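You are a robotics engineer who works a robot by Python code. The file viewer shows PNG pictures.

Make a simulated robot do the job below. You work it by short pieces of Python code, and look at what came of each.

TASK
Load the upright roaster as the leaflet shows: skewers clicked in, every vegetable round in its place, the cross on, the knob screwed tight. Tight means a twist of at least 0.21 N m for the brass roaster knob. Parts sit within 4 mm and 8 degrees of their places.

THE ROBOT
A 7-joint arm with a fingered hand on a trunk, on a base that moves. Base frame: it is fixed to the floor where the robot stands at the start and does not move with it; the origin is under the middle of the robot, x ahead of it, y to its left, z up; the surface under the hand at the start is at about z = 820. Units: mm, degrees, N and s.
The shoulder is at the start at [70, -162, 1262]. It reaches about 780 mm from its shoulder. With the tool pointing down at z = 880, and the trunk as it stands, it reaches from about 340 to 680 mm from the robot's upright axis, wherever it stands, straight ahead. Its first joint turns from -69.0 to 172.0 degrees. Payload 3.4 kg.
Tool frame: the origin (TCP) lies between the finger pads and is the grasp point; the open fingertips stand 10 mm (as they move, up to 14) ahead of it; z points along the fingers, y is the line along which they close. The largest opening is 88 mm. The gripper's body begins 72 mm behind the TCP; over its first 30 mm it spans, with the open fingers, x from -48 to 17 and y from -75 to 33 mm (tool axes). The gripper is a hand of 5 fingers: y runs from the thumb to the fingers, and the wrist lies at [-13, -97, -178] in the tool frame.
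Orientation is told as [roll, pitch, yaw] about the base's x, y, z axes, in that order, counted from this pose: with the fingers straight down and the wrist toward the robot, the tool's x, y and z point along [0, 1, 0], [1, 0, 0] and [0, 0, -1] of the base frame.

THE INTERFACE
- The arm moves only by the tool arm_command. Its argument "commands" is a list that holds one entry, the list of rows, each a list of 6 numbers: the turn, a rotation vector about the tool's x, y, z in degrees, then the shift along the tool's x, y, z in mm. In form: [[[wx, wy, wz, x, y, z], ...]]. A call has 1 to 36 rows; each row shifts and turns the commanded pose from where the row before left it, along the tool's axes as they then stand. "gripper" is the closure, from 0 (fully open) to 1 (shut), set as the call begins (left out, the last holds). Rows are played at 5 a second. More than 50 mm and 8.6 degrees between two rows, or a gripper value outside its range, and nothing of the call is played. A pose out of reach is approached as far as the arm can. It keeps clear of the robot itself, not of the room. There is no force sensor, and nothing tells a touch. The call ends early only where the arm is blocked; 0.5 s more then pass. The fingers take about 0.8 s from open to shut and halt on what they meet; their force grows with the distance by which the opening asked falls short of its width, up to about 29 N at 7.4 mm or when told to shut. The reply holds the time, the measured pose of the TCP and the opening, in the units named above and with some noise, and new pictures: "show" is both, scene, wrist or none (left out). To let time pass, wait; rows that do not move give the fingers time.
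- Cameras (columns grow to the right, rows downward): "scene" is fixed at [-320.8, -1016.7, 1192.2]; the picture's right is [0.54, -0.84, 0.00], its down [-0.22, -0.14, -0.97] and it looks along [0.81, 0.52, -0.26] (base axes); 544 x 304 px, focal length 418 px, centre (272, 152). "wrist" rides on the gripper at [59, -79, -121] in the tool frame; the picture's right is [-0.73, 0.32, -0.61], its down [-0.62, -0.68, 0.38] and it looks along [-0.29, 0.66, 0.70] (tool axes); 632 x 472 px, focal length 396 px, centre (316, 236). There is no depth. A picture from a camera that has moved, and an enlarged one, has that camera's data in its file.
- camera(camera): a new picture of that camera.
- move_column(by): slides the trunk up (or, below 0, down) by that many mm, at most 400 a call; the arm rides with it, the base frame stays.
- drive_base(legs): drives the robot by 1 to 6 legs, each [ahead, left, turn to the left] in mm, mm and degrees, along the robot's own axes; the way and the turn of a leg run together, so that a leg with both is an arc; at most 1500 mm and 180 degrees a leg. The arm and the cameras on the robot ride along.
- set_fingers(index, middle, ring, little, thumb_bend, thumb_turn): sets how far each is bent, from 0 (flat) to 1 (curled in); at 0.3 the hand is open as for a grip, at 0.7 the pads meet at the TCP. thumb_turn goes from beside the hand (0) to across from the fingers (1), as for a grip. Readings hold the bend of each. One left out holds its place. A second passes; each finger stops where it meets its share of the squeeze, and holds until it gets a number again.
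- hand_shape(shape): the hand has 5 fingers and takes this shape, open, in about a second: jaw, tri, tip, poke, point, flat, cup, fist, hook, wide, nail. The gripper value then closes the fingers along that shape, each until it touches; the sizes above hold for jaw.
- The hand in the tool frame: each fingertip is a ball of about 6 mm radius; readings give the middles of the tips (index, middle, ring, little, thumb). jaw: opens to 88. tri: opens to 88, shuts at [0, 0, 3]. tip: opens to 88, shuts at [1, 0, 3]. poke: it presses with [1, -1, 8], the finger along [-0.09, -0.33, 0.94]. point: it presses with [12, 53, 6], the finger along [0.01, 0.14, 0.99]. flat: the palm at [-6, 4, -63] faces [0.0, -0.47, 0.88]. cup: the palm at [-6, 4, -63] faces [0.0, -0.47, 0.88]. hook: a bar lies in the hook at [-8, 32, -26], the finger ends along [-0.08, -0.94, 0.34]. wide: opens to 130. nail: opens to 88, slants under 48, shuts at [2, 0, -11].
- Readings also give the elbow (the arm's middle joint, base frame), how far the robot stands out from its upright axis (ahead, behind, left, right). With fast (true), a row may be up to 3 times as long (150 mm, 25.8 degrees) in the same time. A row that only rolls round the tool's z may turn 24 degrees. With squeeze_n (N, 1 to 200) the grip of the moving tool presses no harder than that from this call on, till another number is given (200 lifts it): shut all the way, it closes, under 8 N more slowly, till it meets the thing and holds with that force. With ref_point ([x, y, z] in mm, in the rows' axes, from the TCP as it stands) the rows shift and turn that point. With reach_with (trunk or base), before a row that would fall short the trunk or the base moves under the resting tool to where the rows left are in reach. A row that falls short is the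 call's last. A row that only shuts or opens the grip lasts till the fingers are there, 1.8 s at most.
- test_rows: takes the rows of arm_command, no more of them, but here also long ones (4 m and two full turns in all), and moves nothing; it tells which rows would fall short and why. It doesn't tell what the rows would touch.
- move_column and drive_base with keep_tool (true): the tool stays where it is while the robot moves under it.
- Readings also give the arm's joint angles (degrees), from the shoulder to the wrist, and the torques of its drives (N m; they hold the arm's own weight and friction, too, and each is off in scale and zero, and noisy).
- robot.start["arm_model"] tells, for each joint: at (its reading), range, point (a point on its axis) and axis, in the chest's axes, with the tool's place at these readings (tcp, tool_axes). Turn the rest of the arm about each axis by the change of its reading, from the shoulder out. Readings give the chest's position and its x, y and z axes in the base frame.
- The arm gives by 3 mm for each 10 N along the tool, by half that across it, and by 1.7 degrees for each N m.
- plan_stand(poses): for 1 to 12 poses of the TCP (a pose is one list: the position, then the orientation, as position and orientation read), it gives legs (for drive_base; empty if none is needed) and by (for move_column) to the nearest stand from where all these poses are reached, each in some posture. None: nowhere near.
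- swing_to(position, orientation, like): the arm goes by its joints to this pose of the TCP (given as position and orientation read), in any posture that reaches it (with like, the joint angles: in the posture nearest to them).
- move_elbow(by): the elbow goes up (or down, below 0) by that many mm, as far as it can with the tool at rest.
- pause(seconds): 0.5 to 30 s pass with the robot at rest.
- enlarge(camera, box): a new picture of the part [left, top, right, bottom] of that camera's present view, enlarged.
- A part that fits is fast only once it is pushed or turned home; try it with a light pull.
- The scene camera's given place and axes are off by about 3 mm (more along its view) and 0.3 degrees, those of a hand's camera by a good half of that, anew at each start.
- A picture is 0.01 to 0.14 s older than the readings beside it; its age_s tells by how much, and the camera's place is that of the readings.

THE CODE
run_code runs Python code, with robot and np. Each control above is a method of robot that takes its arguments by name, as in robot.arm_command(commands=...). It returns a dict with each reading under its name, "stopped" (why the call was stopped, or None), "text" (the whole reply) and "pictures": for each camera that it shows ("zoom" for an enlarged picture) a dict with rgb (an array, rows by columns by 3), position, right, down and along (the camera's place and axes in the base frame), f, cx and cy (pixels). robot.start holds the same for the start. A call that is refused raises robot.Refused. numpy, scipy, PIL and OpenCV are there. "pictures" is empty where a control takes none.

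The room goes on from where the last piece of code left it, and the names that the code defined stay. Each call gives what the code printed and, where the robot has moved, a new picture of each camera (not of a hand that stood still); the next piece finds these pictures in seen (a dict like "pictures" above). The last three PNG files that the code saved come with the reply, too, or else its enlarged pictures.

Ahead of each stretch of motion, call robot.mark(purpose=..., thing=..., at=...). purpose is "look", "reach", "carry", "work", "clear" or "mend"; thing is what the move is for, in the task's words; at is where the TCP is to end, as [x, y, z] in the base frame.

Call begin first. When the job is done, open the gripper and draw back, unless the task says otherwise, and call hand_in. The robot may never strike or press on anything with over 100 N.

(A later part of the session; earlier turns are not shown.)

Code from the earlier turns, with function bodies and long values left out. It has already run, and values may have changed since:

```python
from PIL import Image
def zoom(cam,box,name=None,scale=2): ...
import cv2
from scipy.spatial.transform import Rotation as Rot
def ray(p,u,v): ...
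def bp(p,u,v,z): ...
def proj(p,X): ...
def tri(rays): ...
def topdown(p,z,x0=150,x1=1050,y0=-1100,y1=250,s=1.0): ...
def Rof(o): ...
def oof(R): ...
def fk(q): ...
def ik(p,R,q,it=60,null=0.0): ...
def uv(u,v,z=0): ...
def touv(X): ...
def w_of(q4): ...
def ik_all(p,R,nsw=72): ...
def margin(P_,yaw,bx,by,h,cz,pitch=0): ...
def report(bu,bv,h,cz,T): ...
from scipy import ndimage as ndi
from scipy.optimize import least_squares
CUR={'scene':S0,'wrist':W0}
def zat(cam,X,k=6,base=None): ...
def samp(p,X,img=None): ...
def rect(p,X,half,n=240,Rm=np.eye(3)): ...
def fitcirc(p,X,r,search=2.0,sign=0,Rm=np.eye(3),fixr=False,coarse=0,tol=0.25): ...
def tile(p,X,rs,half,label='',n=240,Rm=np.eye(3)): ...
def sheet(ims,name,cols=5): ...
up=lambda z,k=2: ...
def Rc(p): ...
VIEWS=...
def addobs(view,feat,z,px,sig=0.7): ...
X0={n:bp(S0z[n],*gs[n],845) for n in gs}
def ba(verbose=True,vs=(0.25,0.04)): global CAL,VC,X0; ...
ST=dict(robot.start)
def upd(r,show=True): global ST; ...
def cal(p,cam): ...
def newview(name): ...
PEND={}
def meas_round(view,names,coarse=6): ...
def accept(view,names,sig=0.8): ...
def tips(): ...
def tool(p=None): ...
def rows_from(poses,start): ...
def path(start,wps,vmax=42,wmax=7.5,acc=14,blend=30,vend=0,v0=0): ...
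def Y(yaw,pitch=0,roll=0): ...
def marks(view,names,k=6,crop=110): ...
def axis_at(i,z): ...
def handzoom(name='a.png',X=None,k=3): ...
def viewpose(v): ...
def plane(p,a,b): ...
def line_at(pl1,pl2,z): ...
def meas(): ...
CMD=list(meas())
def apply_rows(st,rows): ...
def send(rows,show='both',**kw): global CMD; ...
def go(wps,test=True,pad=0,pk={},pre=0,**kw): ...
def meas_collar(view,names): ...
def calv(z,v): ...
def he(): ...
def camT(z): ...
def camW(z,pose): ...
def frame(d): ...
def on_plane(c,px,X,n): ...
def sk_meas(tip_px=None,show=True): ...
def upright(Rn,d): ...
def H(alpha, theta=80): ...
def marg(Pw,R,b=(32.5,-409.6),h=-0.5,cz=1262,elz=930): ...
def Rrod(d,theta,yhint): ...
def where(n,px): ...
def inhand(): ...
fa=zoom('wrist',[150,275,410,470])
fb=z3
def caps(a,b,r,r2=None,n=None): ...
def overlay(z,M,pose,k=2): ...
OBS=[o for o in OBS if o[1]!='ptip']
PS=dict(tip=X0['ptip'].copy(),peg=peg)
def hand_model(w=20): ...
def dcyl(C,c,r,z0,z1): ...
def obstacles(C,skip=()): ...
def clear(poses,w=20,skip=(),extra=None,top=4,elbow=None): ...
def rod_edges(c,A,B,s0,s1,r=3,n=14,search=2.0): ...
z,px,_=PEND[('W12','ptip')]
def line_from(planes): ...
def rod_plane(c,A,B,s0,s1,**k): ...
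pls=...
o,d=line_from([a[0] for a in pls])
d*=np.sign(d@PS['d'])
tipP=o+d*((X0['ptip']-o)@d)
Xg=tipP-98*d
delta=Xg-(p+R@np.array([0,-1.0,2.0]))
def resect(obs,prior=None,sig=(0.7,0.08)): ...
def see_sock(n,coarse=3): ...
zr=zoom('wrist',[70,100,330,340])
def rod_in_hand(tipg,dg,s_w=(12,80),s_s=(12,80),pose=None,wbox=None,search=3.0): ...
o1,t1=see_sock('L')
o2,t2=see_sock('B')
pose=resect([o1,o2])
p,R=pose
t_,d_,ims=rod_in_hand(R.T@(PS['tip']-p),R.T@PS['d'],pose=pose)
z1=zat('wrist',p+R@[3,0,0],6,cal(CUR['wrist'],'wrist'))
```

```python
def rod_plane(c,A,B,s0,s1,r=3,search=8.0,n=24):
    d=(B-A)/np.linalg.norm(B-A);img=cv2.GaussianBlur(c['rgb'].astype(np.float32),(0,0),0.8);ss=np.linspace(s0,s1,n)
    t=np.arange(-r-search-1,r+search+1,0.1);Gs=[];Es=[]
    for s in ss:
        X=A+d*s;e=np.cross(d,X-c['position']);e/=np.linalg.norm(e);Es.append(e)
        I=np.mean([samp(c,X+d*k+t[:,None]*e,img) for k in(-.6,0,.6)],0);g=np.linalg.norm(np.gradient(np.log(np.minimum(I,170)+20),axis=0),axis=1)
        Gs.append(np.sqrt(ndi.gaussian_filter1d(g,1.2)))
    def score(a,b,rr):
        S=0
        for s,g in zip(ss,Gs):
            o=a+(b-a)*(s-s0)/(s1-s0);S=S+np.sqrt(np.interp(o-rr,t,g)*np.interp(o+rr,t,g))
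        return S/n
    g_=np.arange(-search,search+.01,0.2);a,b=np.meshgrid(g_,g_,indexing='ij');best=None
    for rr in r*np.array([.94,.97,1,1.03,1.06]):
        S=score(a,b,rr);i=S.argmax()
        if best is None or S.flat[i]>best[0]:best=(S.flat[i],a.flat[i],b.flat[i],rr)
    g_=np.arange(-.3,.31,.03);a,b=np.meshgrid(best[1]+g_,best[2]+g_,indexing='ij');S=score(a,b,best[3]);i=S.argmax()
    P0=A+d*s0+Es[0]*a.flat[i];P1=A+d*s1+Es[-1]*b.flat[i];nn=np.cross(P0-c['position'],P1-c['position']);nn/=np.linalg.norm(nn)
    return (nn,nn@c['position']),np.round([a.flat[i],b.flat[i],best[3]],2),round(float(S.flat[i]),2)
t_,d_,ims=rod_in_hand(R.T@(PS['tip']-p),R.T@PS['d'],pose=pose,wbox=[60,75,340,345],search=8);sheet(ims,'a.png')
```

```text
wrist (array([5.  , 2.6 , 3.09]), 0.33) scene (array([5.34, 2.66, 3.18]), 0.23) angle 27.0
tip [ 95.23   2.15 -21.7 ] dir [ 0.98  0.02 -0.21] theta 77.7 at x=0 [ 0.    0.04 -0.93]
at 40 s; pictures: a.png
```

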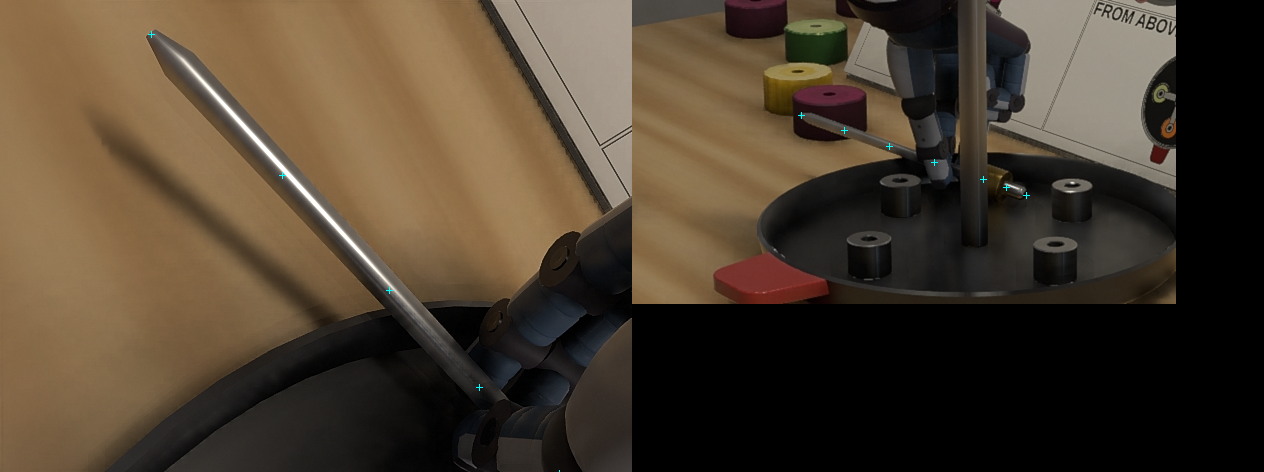

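```python
SKT,SKD=t_,d_
r=go([(CMD[0]+[0,0,20],CMD[1],7)],pk=dict(acc=5),pad=2);print(ST['fingertips'],ST['bend'])
o1,t1=see_sock('L');o2,t2=see_sock('B');pose=resect([o1,o2])
t_,d_,ims=rod_in_hand(SKT,SKD,pose=pose,wbox=[60,75,340,345],search=8);sheet(ims,'a.png')
```

```text
t 41.3 n 7 at [ 570.29 -366.36  861.53] [-2.51  0.12  6.42] err [-1.26 -0.2  -0.63  0.02  0.12  0.24] w 0.0 stop None q [83.5, 12.1, -109.3, 90.4, 43.1, -65.9, 88.4] cz 1178.9
[[7.3, 6.0, 3.7], [-6.4, 5.6, 3.3], [-21.1, -4.9, -53.4], [-31.0, -4.3, -58.3], [1.1, -6.9, 2.6]] [0.7, 0.69, 1.0, 1.0, 0.7, 1.0]
resect [ 0.3   1.1  -0.54  0.01 -0.    0.02] res [-0.08  0.1  -0.12 -0.32]
wrist (array([8.3 , 2.74, 2.91]), 0.18) scene (array([8.3 , 2.65, 2.82]), 0.17) angle 22.0
tip [ 92.74   7.79 -28.83] dir [ 0.96  0.07 -0.28] theta 73.8 at x=0 [ 0.    1.06 -1.81]
at 41 s; pictures: scene, wrist, a.png
```

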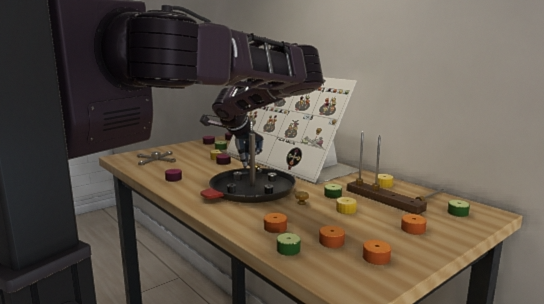

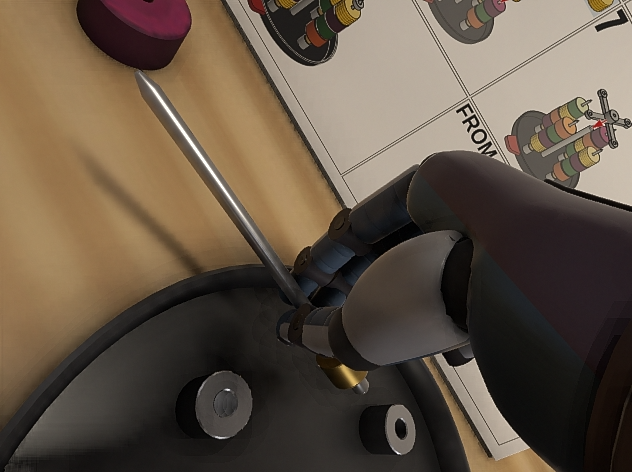

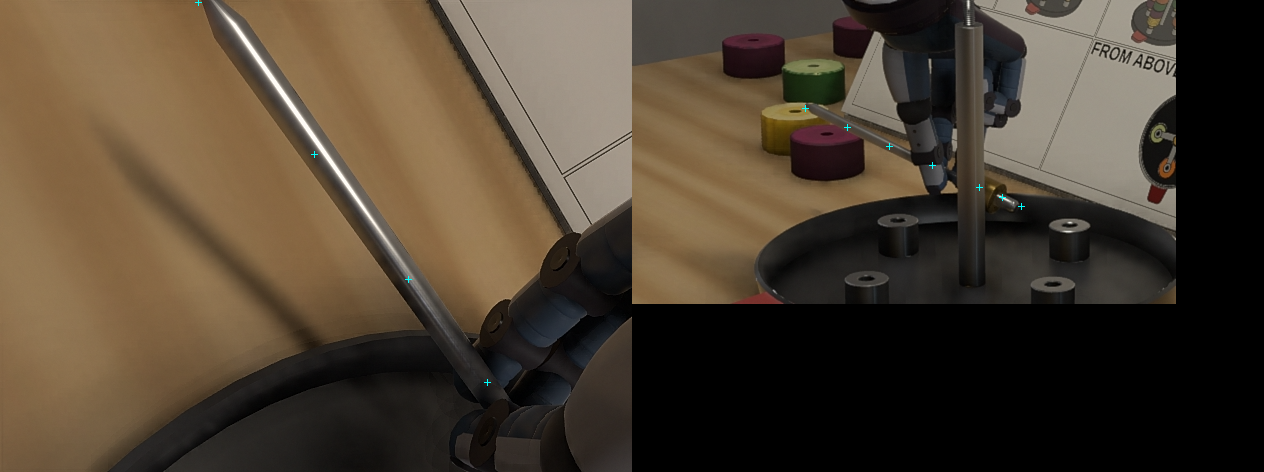

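```python
t_,d_,ims=rod_in_hand(t_,d_,pose=pose,wbox=[70,55,340,345],search=8);SKT,SKD=t_,d_
r=upd(robot.pause(seconds=1.0));print(ST['fingertips']);newview('tmp');del VIEWS['tmp']
t_,d_,ims2=rod_in_hand(t_,d_,pose=pose,wbox=[70,55,340,345],search=8);sheet([ims[0],ims2[0]],'a.png')
p,R=pose;z1=zat('wrist',p+R@[3,0,0],6,cal(CUR['wrist'],'wrist'));z3=zat('scene',p);sheet([z1['rgb'],up(z3,3)[220:692,450:1200]],'b.png')
```

```text
wrist (array([ 1.29, -0.63,  3.  ]), 0.29) scene (array([ 0.77, -0.26,  2.82]), 0.17) angle 21.0
tip [ 92.52  10.02 -28.71] dir [ 0.96  0.11 -0.27] theta 74.0 at x=0 [ 0.   -0.7  -2.12]
t 42.3 pos [570.9, -367.5, 861.7] ori [-2.5, 0.1, 6.4] w 0.0 stop None q [83.5, 12.1, -109.3, 90.4, 43.1, -65.9, 88.4] chest [32.6, -411.2, 1178.9]
[[7.3, 6.0, 3.7], [-6.4, 5.6, 3.3], [-21.1, -4.9, -53.4], [-31.0, -4.3, -58.3], [1.1, -6.9, 2.6]]
wrist (array([0.12, 0.  , 3.  ]), 0.3) scene (array([-0.06, -0.08,  2.82]), 0.17) angle 21.0
tip [ 92.55  10.46 -28.42] dir [ 0.96  0.11 -0.27] theta 74.1 at x=0 [ 0.   -0.62 -1.98]
at 42 s; pictures: scene, wrist, a.png, b.png
```

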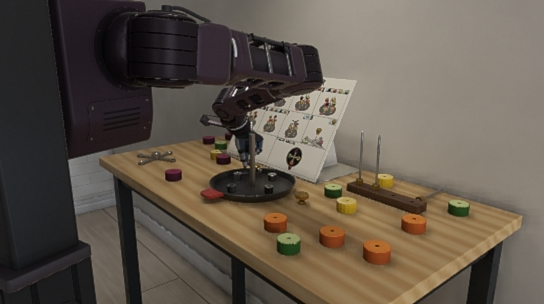

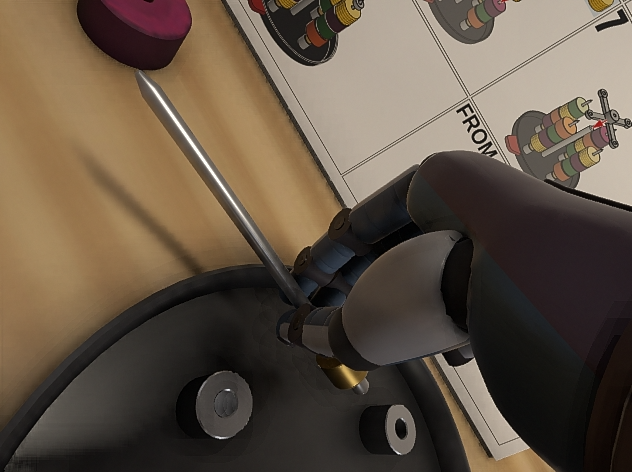

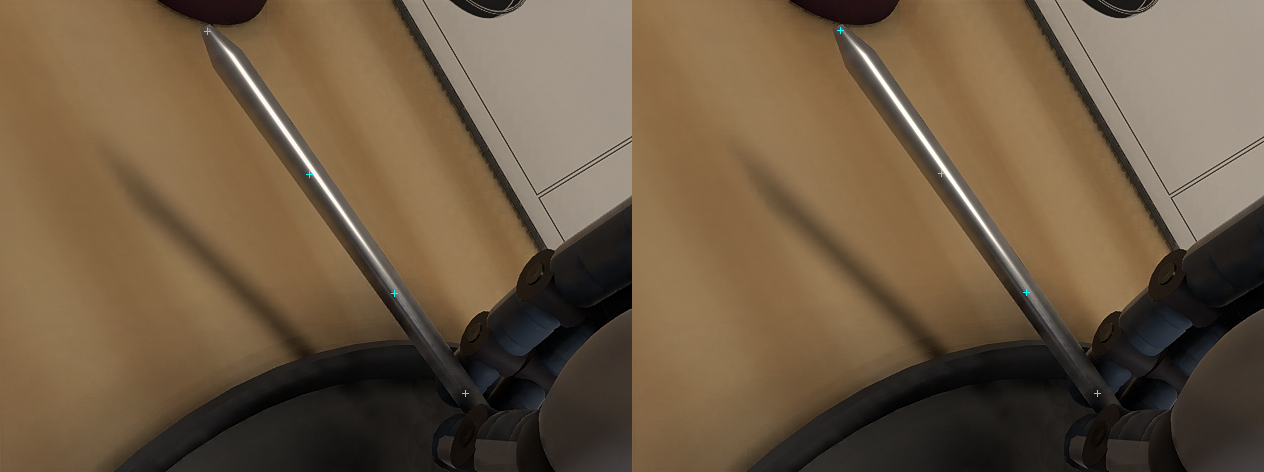

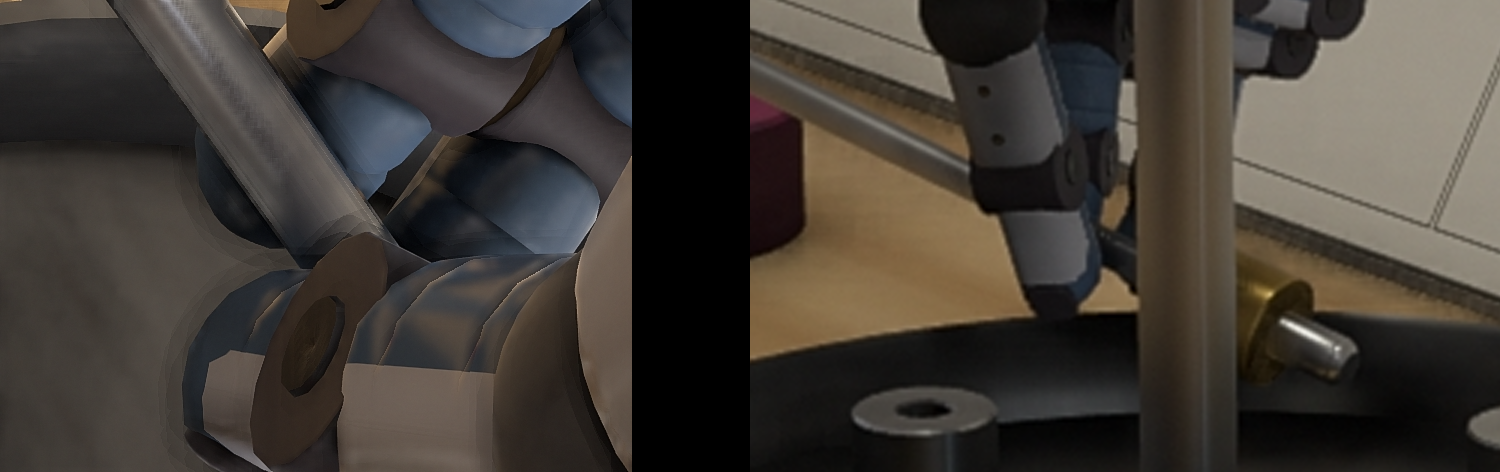

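```python
SKT,SKD=t_+d_*0.8,d_
def rod_spheres(): return np.array(caps(SKT,SKT-122*SKD,3,n=14)+[np.r_[SKT-129.5*SKD,11.]]+[np.r_[SKT-146*SKD,4.]])
def Rins(alpha): return upright(H(alpha,np.degrees(np.arctan2(SKD[0],-SKD[2]))),SKD)
def slerp(Ra,Rb,s): return Rot.from_rotvec(Rot.from_matrix(Rb@Ra.T).as_rotvec()*s).as_matrix()@Ra
for al in(125,130,135):
    RL=Rins(al);hov=X0['L']+[0,0,6]-RL@(SKT-150*SKD)
    print(al,hov,oof(RL),marg(hov,RL,cz=1179)[0],clear([(hov,RL),(hov-[0,0,19],RL)],14))
RL=Rins(130);hov=X0['L']+[0,0,6]-RL@(SKT-150*SKD)
best=[]
for z1_ in(900,920,940):
  for z2_ in(920,940,960):
    for off in((0,0),(15,5),(25,15)):
        wps=[(np.r_[CMD[0][:2]+[0,5],z1_],slerp(CMD[1],RL,0.08),14,25),(np.r_[hov[:2]+off,z2_],slerp(CMD[1],RL,0.6),None,40),(hov+[0,0,12],RL,None,15),(hov,RL,8)]
        ps=path(CMD,wps,vmax=30,wmax=5,acc=6);c=clear(ps[2:-2],4,extra=rod_spheres(),top=2);best.append((c[0][1][0],z1_,z2_,off,len(ps),c,wps))
best.sort(key=lambda a:-a[0])
for b_ in best[:10]:print(b_[:6])
```

```text
125 [ 529.87 -362.88  902.48] [74.06 -6.57 35.  ] 26.684840897108863 [('post', (6.2, 0, (0, -28, -54))), ('sockB', (18.2, 1, (-29, -5, -78))), ('rim', (22.9, 1, (-12, -78, -153))), ('sockL', (27.5, 1, (-7, 13, 3)))]
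130 [ 529.7  -362.93  902.48] [74.06 -6.57 40.  ] 20.731478507394968 [('post', (11.1, 1, (0, -26, -45))), ('sockB', (18.4, 1, (-28, -14, -83))), ('rim', (23.1, 1, (-12, -78, -153))), ('sockL', (27.5, 1, (-7, 13, 3)))]
135 [ 529.54 -363.    902.48] [74.06 -6.57 45.  ] 14.148721857562123 [('post', (15.2, 1, (0, -26, -45))), ('sockB', (18.7, 1, (-28, -14, -83))), ('rim', (23.6, 1, (-12, -78, -153))), ('sockL', (27.5, 1, (-7, 13, 3)))]
(11.0, 940, 940, (15, 5), 25, [('post', (11.0, 0, (-12, -60, -129))), ('sockL', (17.2, 20, (-46, -6, 11)))])
(11.0, 940, 940, (25, 15), 25, [('post', (11.0, 0, (-12, -60, -129))), ('sockL', (17.2, 20, (-46, -6, 11)))])
(11.0, 940, 960, (15, 5), 25, [('post', (11.0, 0, (-12, -60, -129))), ('sockL', (17.4, 20, (-46, -6, 11)))])
(11.0, 940, 960, (25, 15), 25, [('post', (11.0, 0, (-12, -60, -129))), ('sockL', (17.4, 20, (-46, -6, 11)))])
(9.8, 920, 940, (25, 15), 24, [('post', (9.8, 0, (-12, -60, -129))), ('sockL', (17.0, 19, (-46, -6, 11)))])
(9.8, 920, 960, (15, 5), 24, [('post', (9.8, 0, (-12, -60, -129))), ('sockL', (17.2, 19, (-46, -6, 11)))])
(9.8, 920, 960, (25, 15), 24, [('post', (9.8, 0, (-12, -60, -129))), ('sockL', (17.2, 19, (-46, -6, 11)))])
(9.5, 920, 940, (15, 5), 24, [('post', (9.5, 8, (-12, -47, -112))), ('sockL', (17.0, 19, (-46, -6, 11)))])
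(9.0, 940, 920, (25, 15), 25, [('post', (9.0, 10, (-12, -47, -112))), ('sockL', (16.8, 20, (-46, -6, 11)))])
(7.4, 900, 960, (25, 15), 23, [('post', (7.4, 0, (-12, -60, -129))), ('sockL', (17.2, 18, (-46, -6, 11)))])
at 42 s; pictures: none, as the robot has not moved
```

```python
robot.mark(purpose='carry',thing='skewer for the left socket',at=[530,-363,884])
R_start=CMD[1].copy()
r=go([(np.r_[CMD[0][:2]+[0,5],932],slerp(CMD[1],RL,0.08),16)],pk=dict(vmax=30,wmax=5,acc=5));print(ST['fingertips'])
t_,d_,ims=rod_in_hand(SKT,SKD,wbox=[70,55,340,345],search=8);sheet([ims2[0],ims[0]],'a.png')
```

```text
t 44.2 n 8 at [ 570.93 -361.48  932.28] [3.41 1.7  9.18] err [-0.61 -0.32  0.28 -0.23  0.43  0.3 ] w 0.0 stop None q [90.6, 17.1, -103.8, 95.7, 53.7, -64.1, 82.5] cz 1177.3
[[7.2, 4.2, 3.5], [-6.4, 5.6, 3.3], [-21.1, -4.9, -53.4], [-31.2, -4.6, -59.2], [0.0, -5.7, 2.9]]
wrist (array([8.3 , 8.3 , 3.18]), 0.14) scene (array([8.3 , 8.3 , 2.91]), 0.06) angle 22.0
tip [ 90.86  15.11 -35.32] dir [ 0.96  0.11 -0.27] theta 74.1 at x=0 [ 0.    4.23 -9.37]
at 44 s; pictures: scene, wrist, a.png
```

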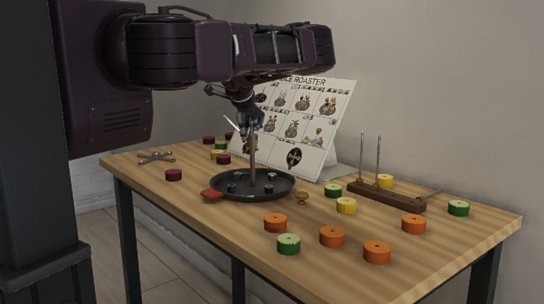

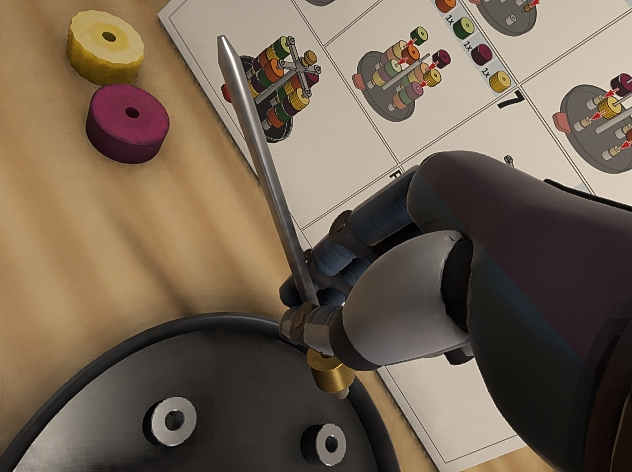

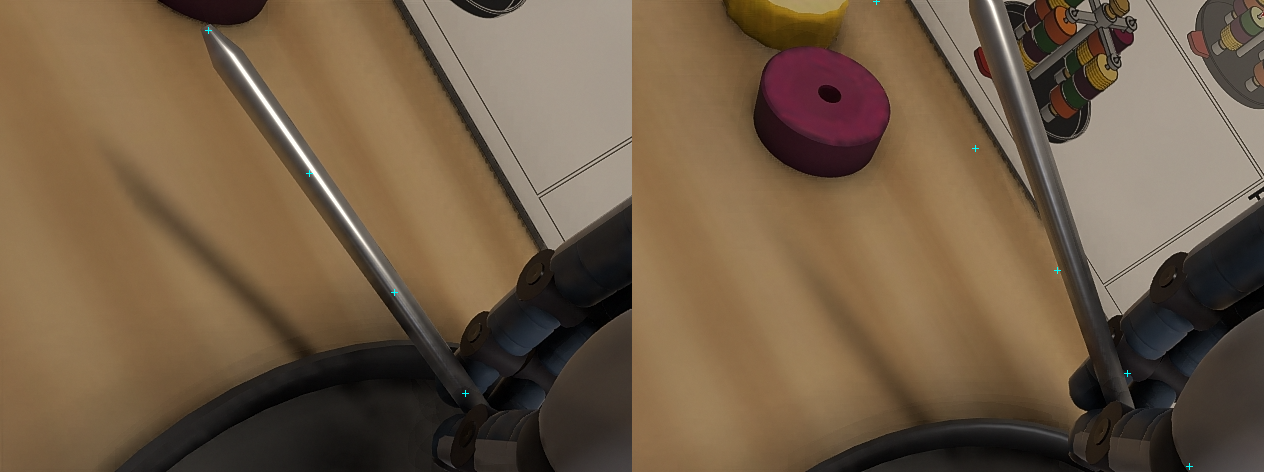

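```python
o1,t1=see_sock('L');o2,t2=see_sock('B');pose=resect([o1,o2]);p,R=pose
zw=zoom('wrist',[190,20,390,410]);zs=zoom('scene',[212,105,272,165])
Image.fromarray(up(zw)[:,350:950]).save('a.png');Image.fromarray(up(zs,3)[:,350:1300]).save('b.png')
z1=zat('wrist',p+R@[3,0,0],4,cal(CUR['wrist'],'wrist'));Image.fromarray(z1['rgb']).save('c.png')
```

```text
resect [-0.64  0.35 -0.44  0.01  0.01  0.  ] res [-0.03  0.18 -0.22 -0.12]
at 44 s; pictures: a.png, b.png, c.png
```

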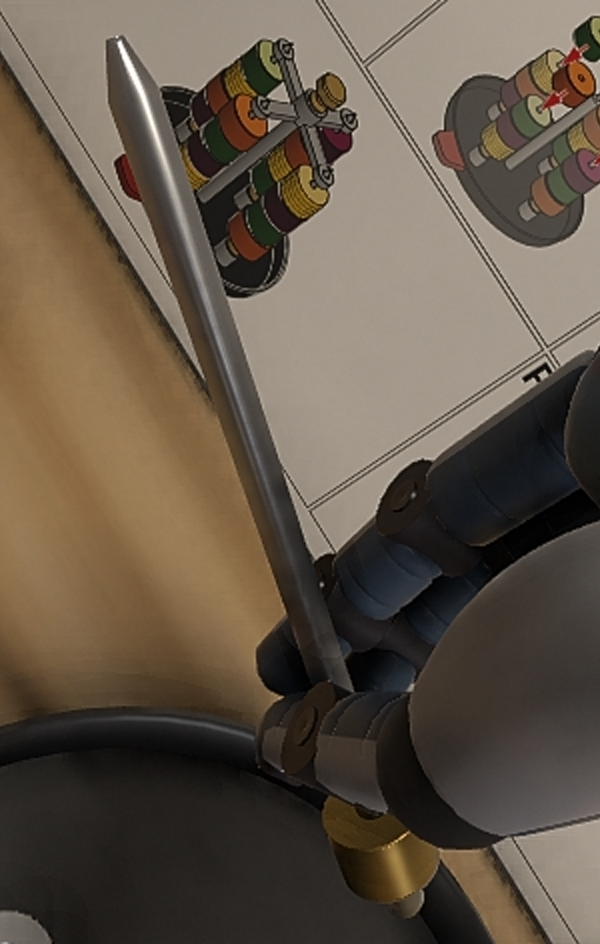

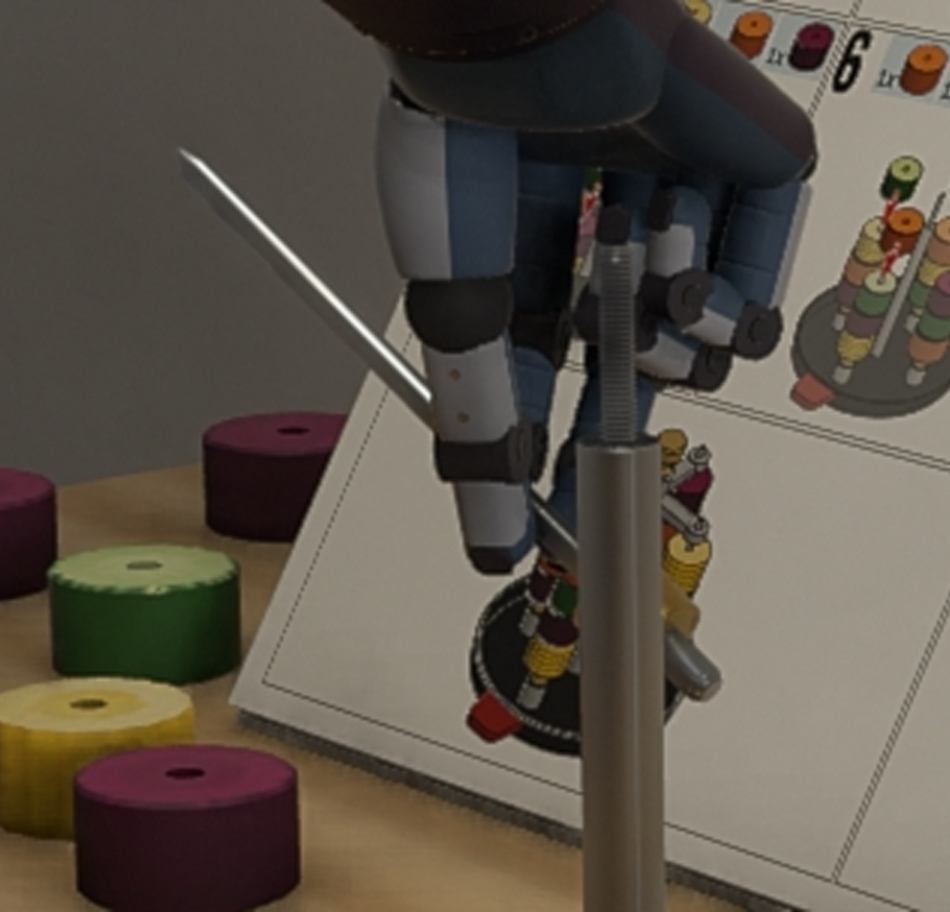

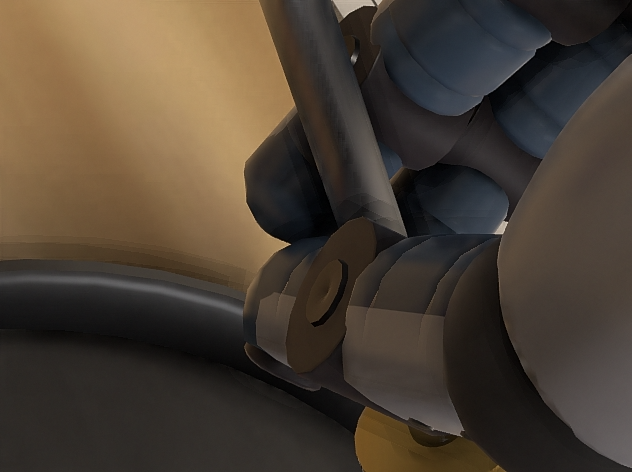

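```python
cw,cs=camW(zw,pose),cal(zs,'scene')
T,e=tri([ray(cw,(115+350)/2,38/2),ray(cs,(182+350)/3,152/3)]);print(T,e)
Pg,e=tri([ray(cw,(410+350)/2,906/2),ray(cs,(711+350)/3,687/3)]);print(Pg,e,np.linalg.norm(T-Pg))
t_=R.T@(T-p);d_=R.T@(T-Pg)/np.linalg.norm(T-Pg);print(t_,d_,np.degrees(np.arctan2(d_[0],-d_[2])),t_-d_*t_[0]/d_[0],t_[0]/d_[0])
for f in np.array(ST['fingertips'])[[0,1,4]]:
    v=t_+d_*((f-t_)@d_)-f;print(f,v,np.linalg.norm(v))
```

```text
[ 577.32 -282.11  988.97] [0.28, 0.28]
[ 568.62 -406.12  906.78] [0.25, 0.25] 149.02854770799541
[ 80.2   17.84 -52.99] [ 0.84  0.17 -0.51] 58.985190994136644 [ 0.    1.3  -4.77] 95.02892243064525
[7.2 4.2 3.5] [-5.19 -2.48 -9.48] 11.087687565350274
[-6.4  5.6  3.3] [-0.98 -5.82 -3.63] 6.928114879880614
[ 0.  -5.7  2.9] [-4.31  6.12 -5.08] 9.043217137896056
at 44 s; pictures: none, as the robot has not moved
```

```python
robot.mark(purpose='mend',thing='skewer, back onto the pan rim',at=[568,-366,845])
Rd=Y(6,0,-14);tgt=np.array([568.3,-367,845.])-np.array([-1.2,0,0])
wps=[(tgt+[0,0,18],Rd,None,10),(tgt,Rd,9)];print(clear(path(CMD,wps),6))
r=go(wps,pk=dict(vmax=30,wmax=7,acc=10));print(ST['fingertips'])
zs=zat('scene',tgt+[0,0,5]);Image.fromarray(up(zs)).save('a.png')
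```

```text
[('rim', (4.9, 5, (7, 14, -5))), ('floor', (7.9, 5, (7, 9, 3))), ('sockL', (9.2, 5, (0, -13, -6))), ('table', (13.9, 5, (7, 9, 3)))]
t 46.0 n 7 at [ 568.54 -367.55  845.23] [-13.93   0.31   6.17] err [-0.96 -0.55  0.23  0.03  0.32  0.16] w 0.0 stop None q [83.4, 4.9, -113.6, 84.6, 44.2, -73.1, 85.8] cz 1178.2
[[7.2, 4.2, 3.5], [-6.7, 6.8, 3.3], [-20.8, -4.5, -52.3], [-30.2, -4.6, -58.4], [0.7, -4.9, 2.9]]
at 46 s; pictures: scene, wrist, a.png
```

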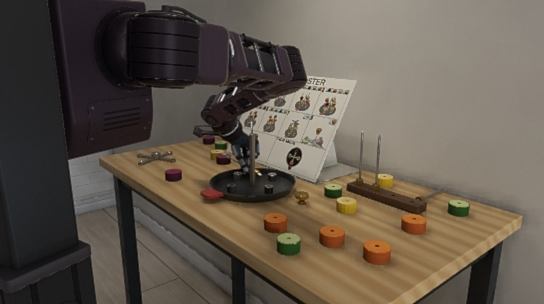

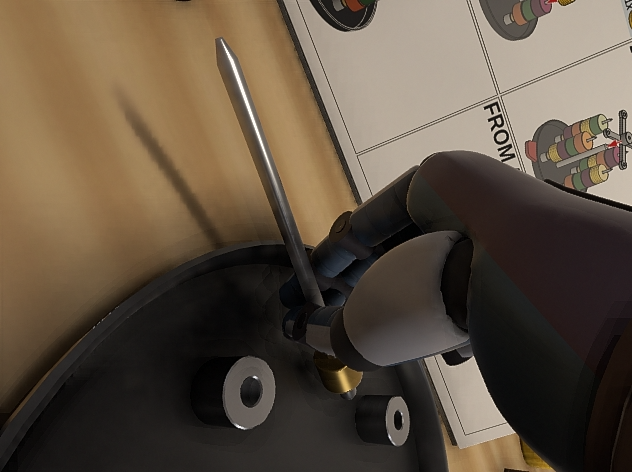

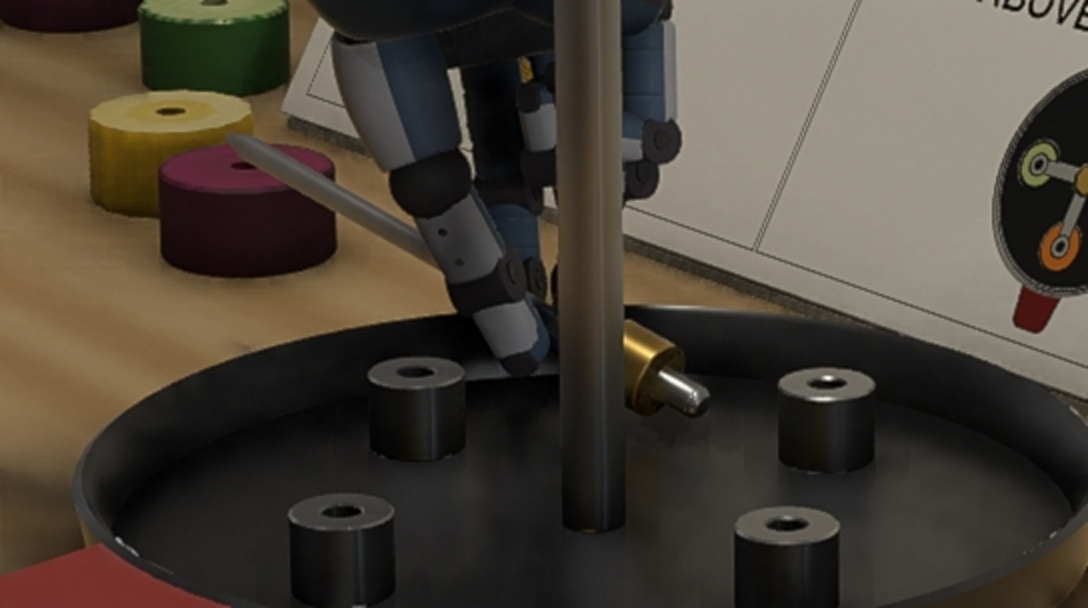

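```python
SKT,SKD=t_,d_
o1,t1=see_sock('L');o2,t2=see_sock('B');pose=resect([o1,o2]);p,R=pose
zw2=zoom('wrist',[190,20,390,410]);sheet([up(zw)[:,350:950],up(zw2)[:,350:950]],'a.png')
z1b=zat('wrist',p+R@[3,0,0],4,cal(CUR['wrist'],'wrist'));sheet([z1['rgb'],z1b['rgb']],'b.png')
t_,d_,ims=rod_in_hand(SKT,SKD,pose=pose,wbox=[130,20,400,345],search=8,s_w=(12,75),s_s=(10,55))
```

```text
resect [ 0.26  0.21 -0.78  0.02  0.01  0.02] res [ 0.15  0.11 -0.39 -0.22]
wrist (array([-0.69,  0.83,  3.  ]), 0.31) scene (array([-0.91,  0.51,  3.  ]), 0.2) angle 7.0
tip [ 80.93  18.85 -51.16] dir [ 0.86  0.21 -0.46] theta 62.2 at x=0 [ 0.   -0.58 -8.42]
at 46 s; pictures: a.png, b.png
```

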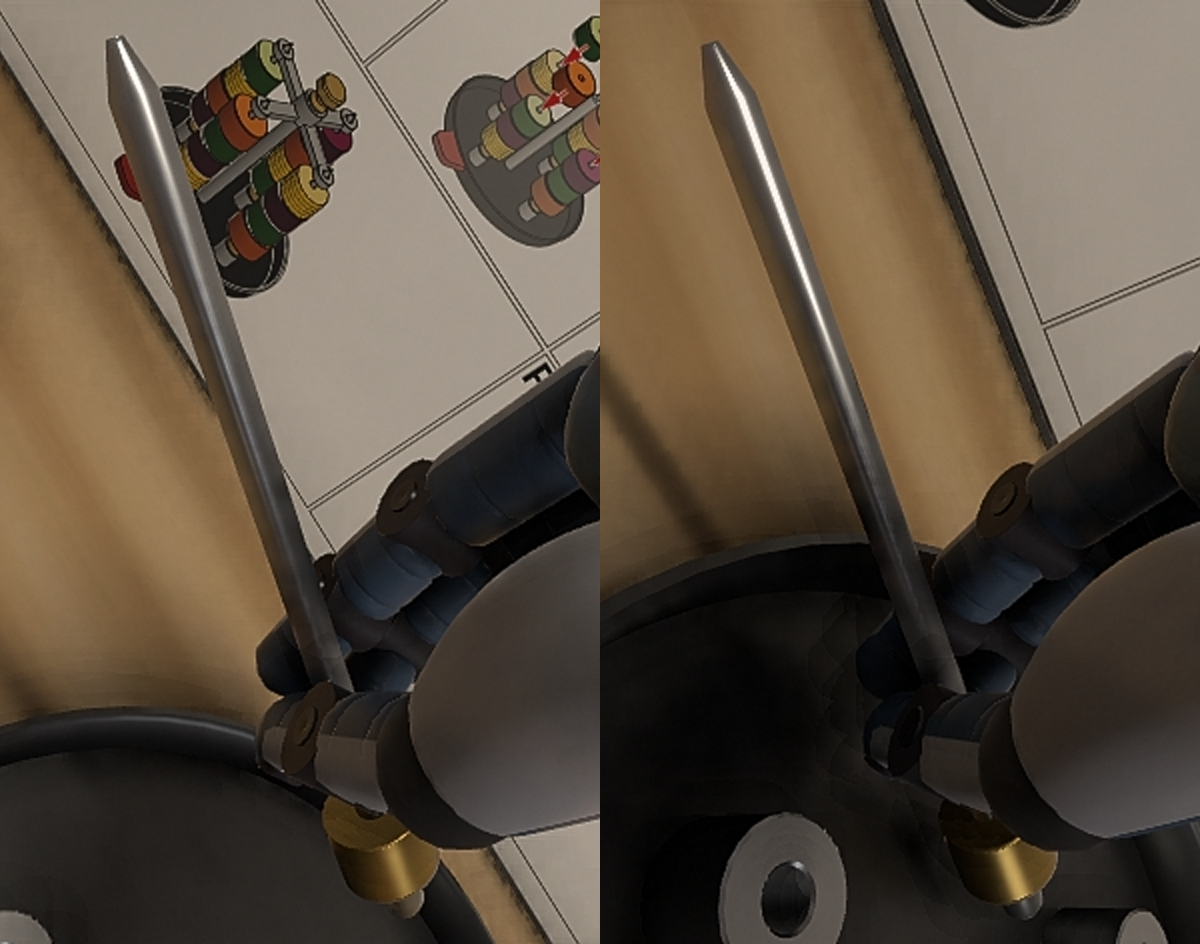

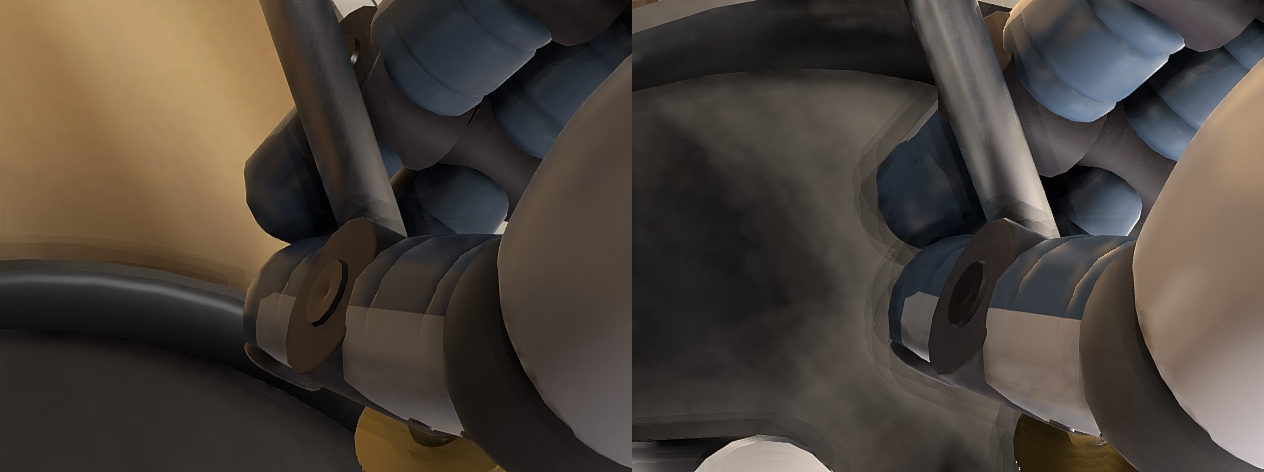

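```python
r=go([(CMD[0]+[0,0,-3.5],CMD[1],3)],pk=dict(acc=4))
r=send([[0]*6]*3,gripper=0.83,squeeze_n=15)
r=go([(CMD[0]+[0,3,30],CMD[1],14,15),(np.array([572,-296,895.]),Y(0,0,0))],pk=dict(vmax=30,acc=10))
fb=zat('scene',np.array([570,-345,850.]));Image.fromarray(up(fb)).save('a.png')
```

```text
t 46.7 n 2 at [ 569.39 -367.66  840.85] [-13.9    0.21   6.17] err [-0.11 -0.66 -0.65  0.08  0.22  0.17] w 0.0 stop None q [82.9, 4.7, -113.7, 84.2, 43.8, -72.8, 85.8] cz 1178.2
t 48.3 n 3 at [ 568.06 -367.76  841.57] [-13.89   0.18   6.05] err [-1.44 -0.76  0.07  0.09  0.19  0.05] w 14.8 stop None q [83.0, 4.8, -113.7, 84.3, 43.7, -72.9, 85.9] cz 1178.9
t 50.6 n 7 at [ 570.91 -295.98  894.23] [0.   0.18 0.49] err [-1.09  0.02 -0.77  0.    0.18  0.49] w 15.0 stop None q [86.8, 0.1, -108.1, 81.4, 50.5, -69.9, 94.1] cz 1182.0
at 51 s; pictures: scene, wrist, a.png
```

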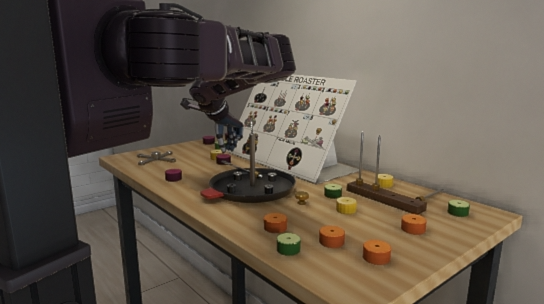

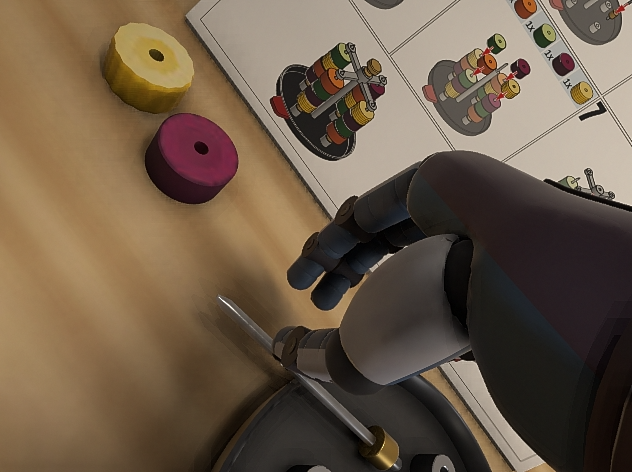

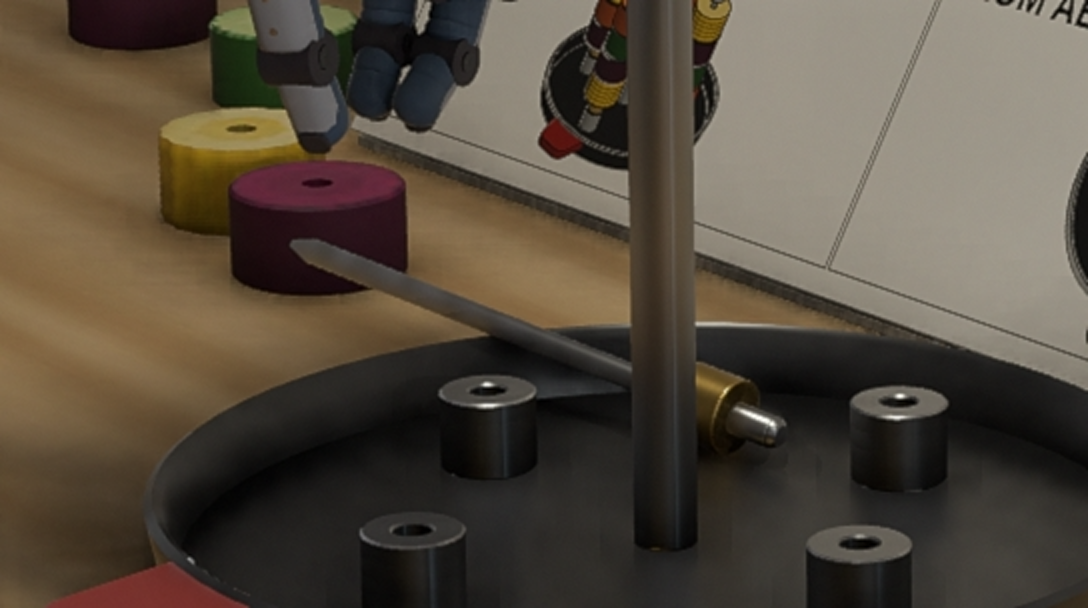

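```python
r=upd(robot.hand_shape(shape='tip'),False);print(ST['fingertips'])
r=upd(robot.set_fingers(index=0.58,middle=0.58,thumb_bend=0.58),False);print(ST['fingertips'],ST['bend'],ST['grip_width'],ST['shape'])
CUR['wrist']=robot.camera(camera='wrist')['pictures']['wrist'];handzoom(k=3)
```

```text
[[1.3, 49.4, 2.2], [-7.5, -1.9, -36.6], [-21.1, -5.9, -47.1], [-31.0, -7.1, -52.0], [0.5, -49.0, 2.1]]
[[4.8, 29.8, 6.3], [-9.9, 6.6, -21.5], [-21.1, -5.9, -47.1], [-31.0, -7.1, -52.0], [3.9, -21.8, 3.2]] [0.46, 0.8, 0.95, 0.96, 0.54, 0.98] 36.5 fingers
at 53 s; pictures: scene, wrist, a.png
```

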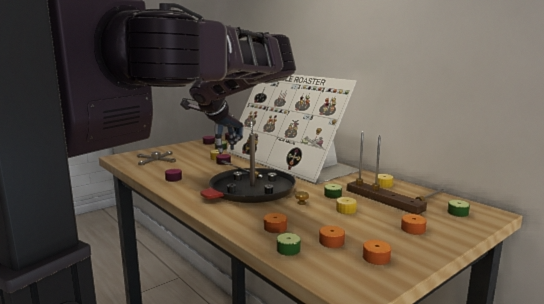

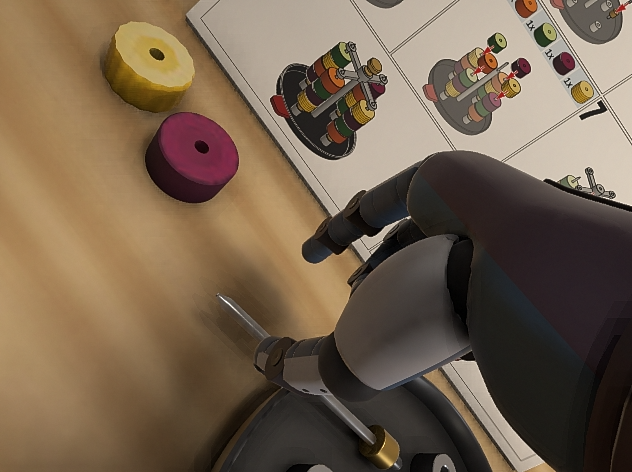

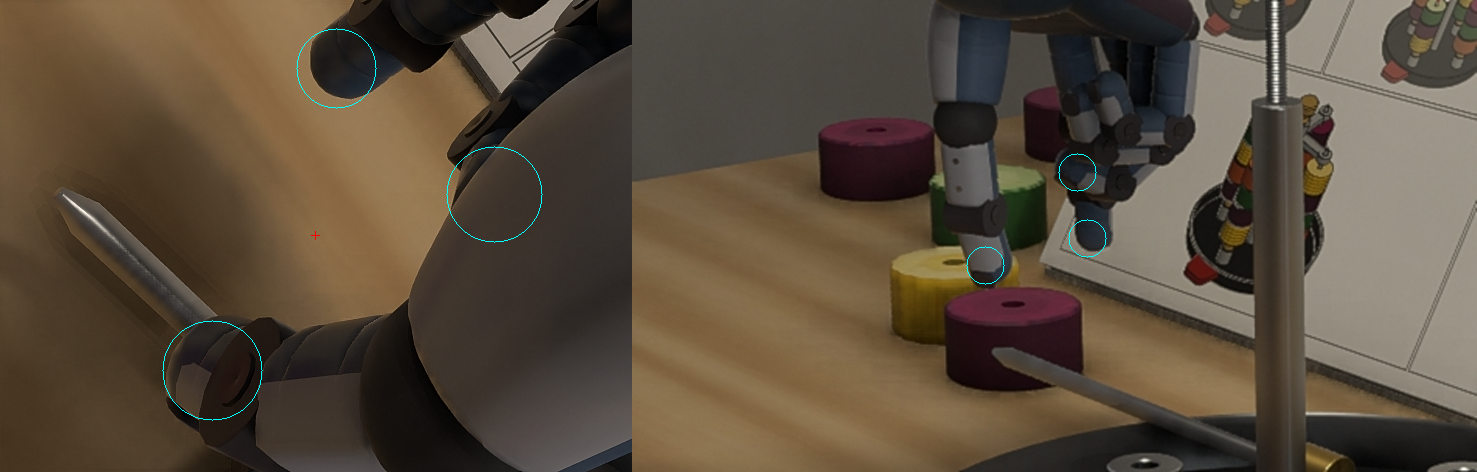

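```python
r=upd(robot.hand_shape(shape='nail'),False);print(ST['fingertips'])
r=send([[0]*6],gripper=0.82,squeeze_n=20);print(ST['fingertips'],ST['bend'])
p,R=meas();z1=zat('wrist',p+R@[2,0,-11],5,cal(CUR['wrist'],'wrist'));z3=zat('scene',p+[0,0,20])
Image.fromarray(up(z1)).save('a.png');Image.fromarray(up(z3,4)[200:1000,600:1600]).save('b.png')
```

```text
[[0.0, 49.1, 2.4], [-6.9, -2.9, -35.3], [-21.1, -5.9, -47.1], [-31.0, -7.1, -52.0], [1.0, -51.0, 1.1]]
t 55.6 n 1 at [ 570.7  -296.11  893.89] [-0.01  0.23  0.49] err [-1.3  -0.11 -1.11 -0.01  0.23  0.49] w 15.3 stop None q [86.8, 0.1, -108.2, 81.4, 50.4, -70.0, 94.1] cz 1182.0
[[2.1, 12.1, -10.8], [-6.5, -3.5, -40.0], [-21.1, -5.9, -47.1], [-30.0, -7.1, -52.4], [1.7, -13.7, -11.9]] [0.73, 0.93, 0.96, 0.97, 0.5, 1.0]
at 56 s; pictures: scene, wrist, a.png, b.png
```

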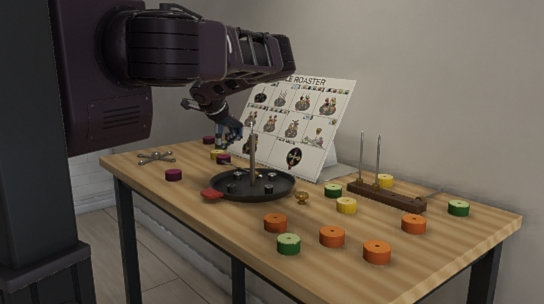

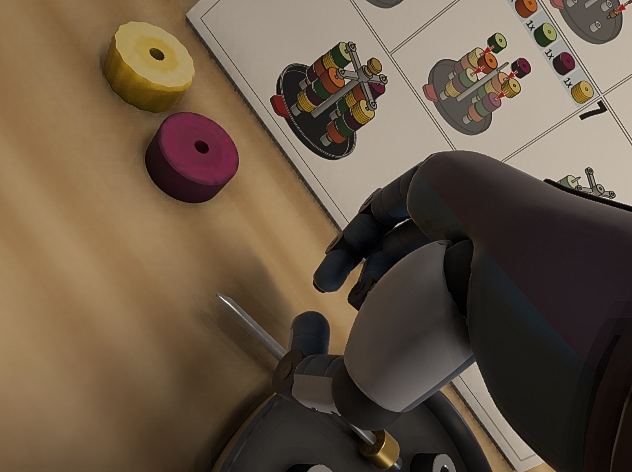

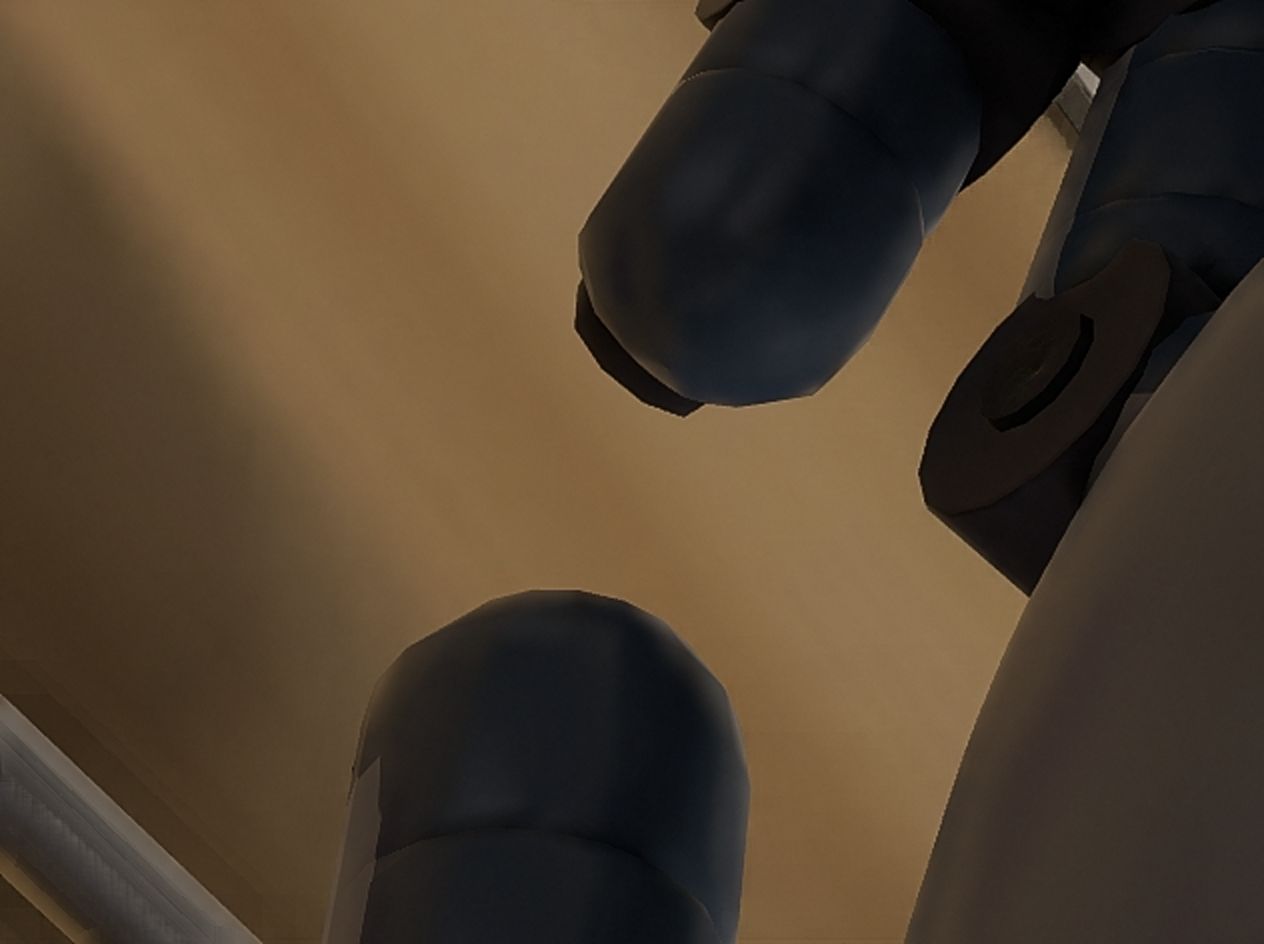

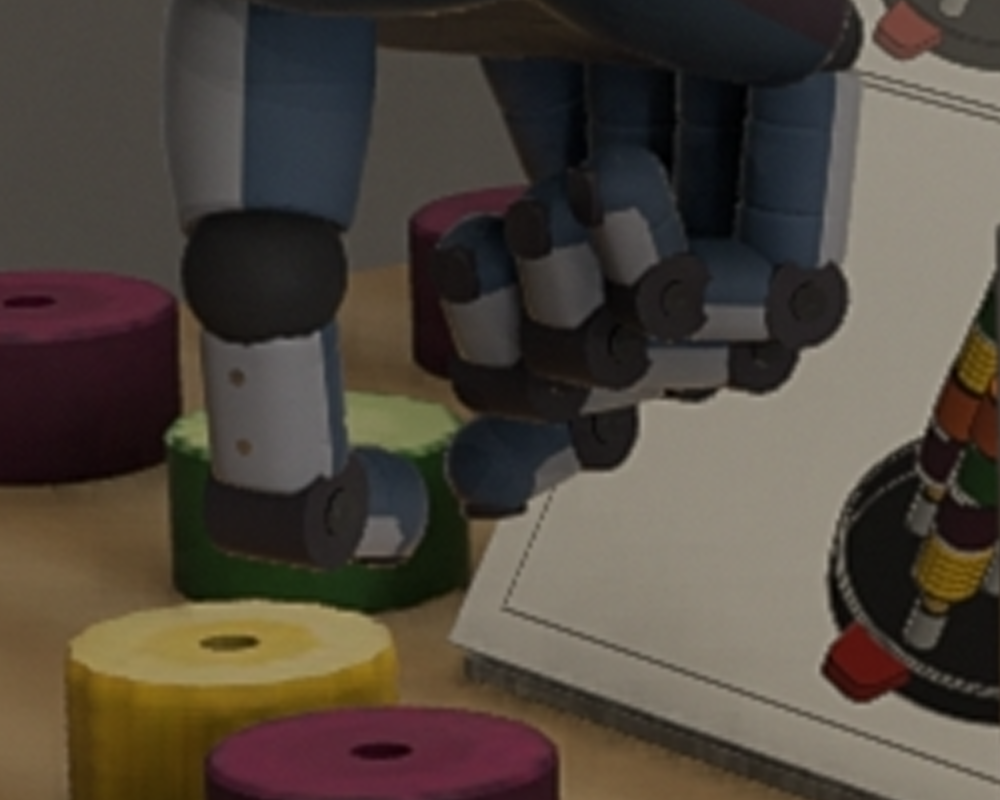

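```python
newview('W13')
ims=meas_round('W13',['p2','yl'],coarse=4)
fa=zoom('wrist',[190,277,450,472]);fb=zat('scene',np.array([570,-345,850.]))
accept('W13',['p2','yl']);OBS=[(o[0],'ptipold' if o[1]=='ptip' else o[1],o[2],o[3]) for o in OBS];X0['ptipold']=X0['ptip'].copy()
Image.fromarray(up(fa)).save('a.png');Image.fromarray(up(fb)).save('b.png')
```

```text
p2 d [0.18 1.05 0.  ] r 4.18 e 0.02
yl d [0.17 1.01 0.  ] r 4.18 e 0.03
at 56 s; pictures: a.png, b.png
```

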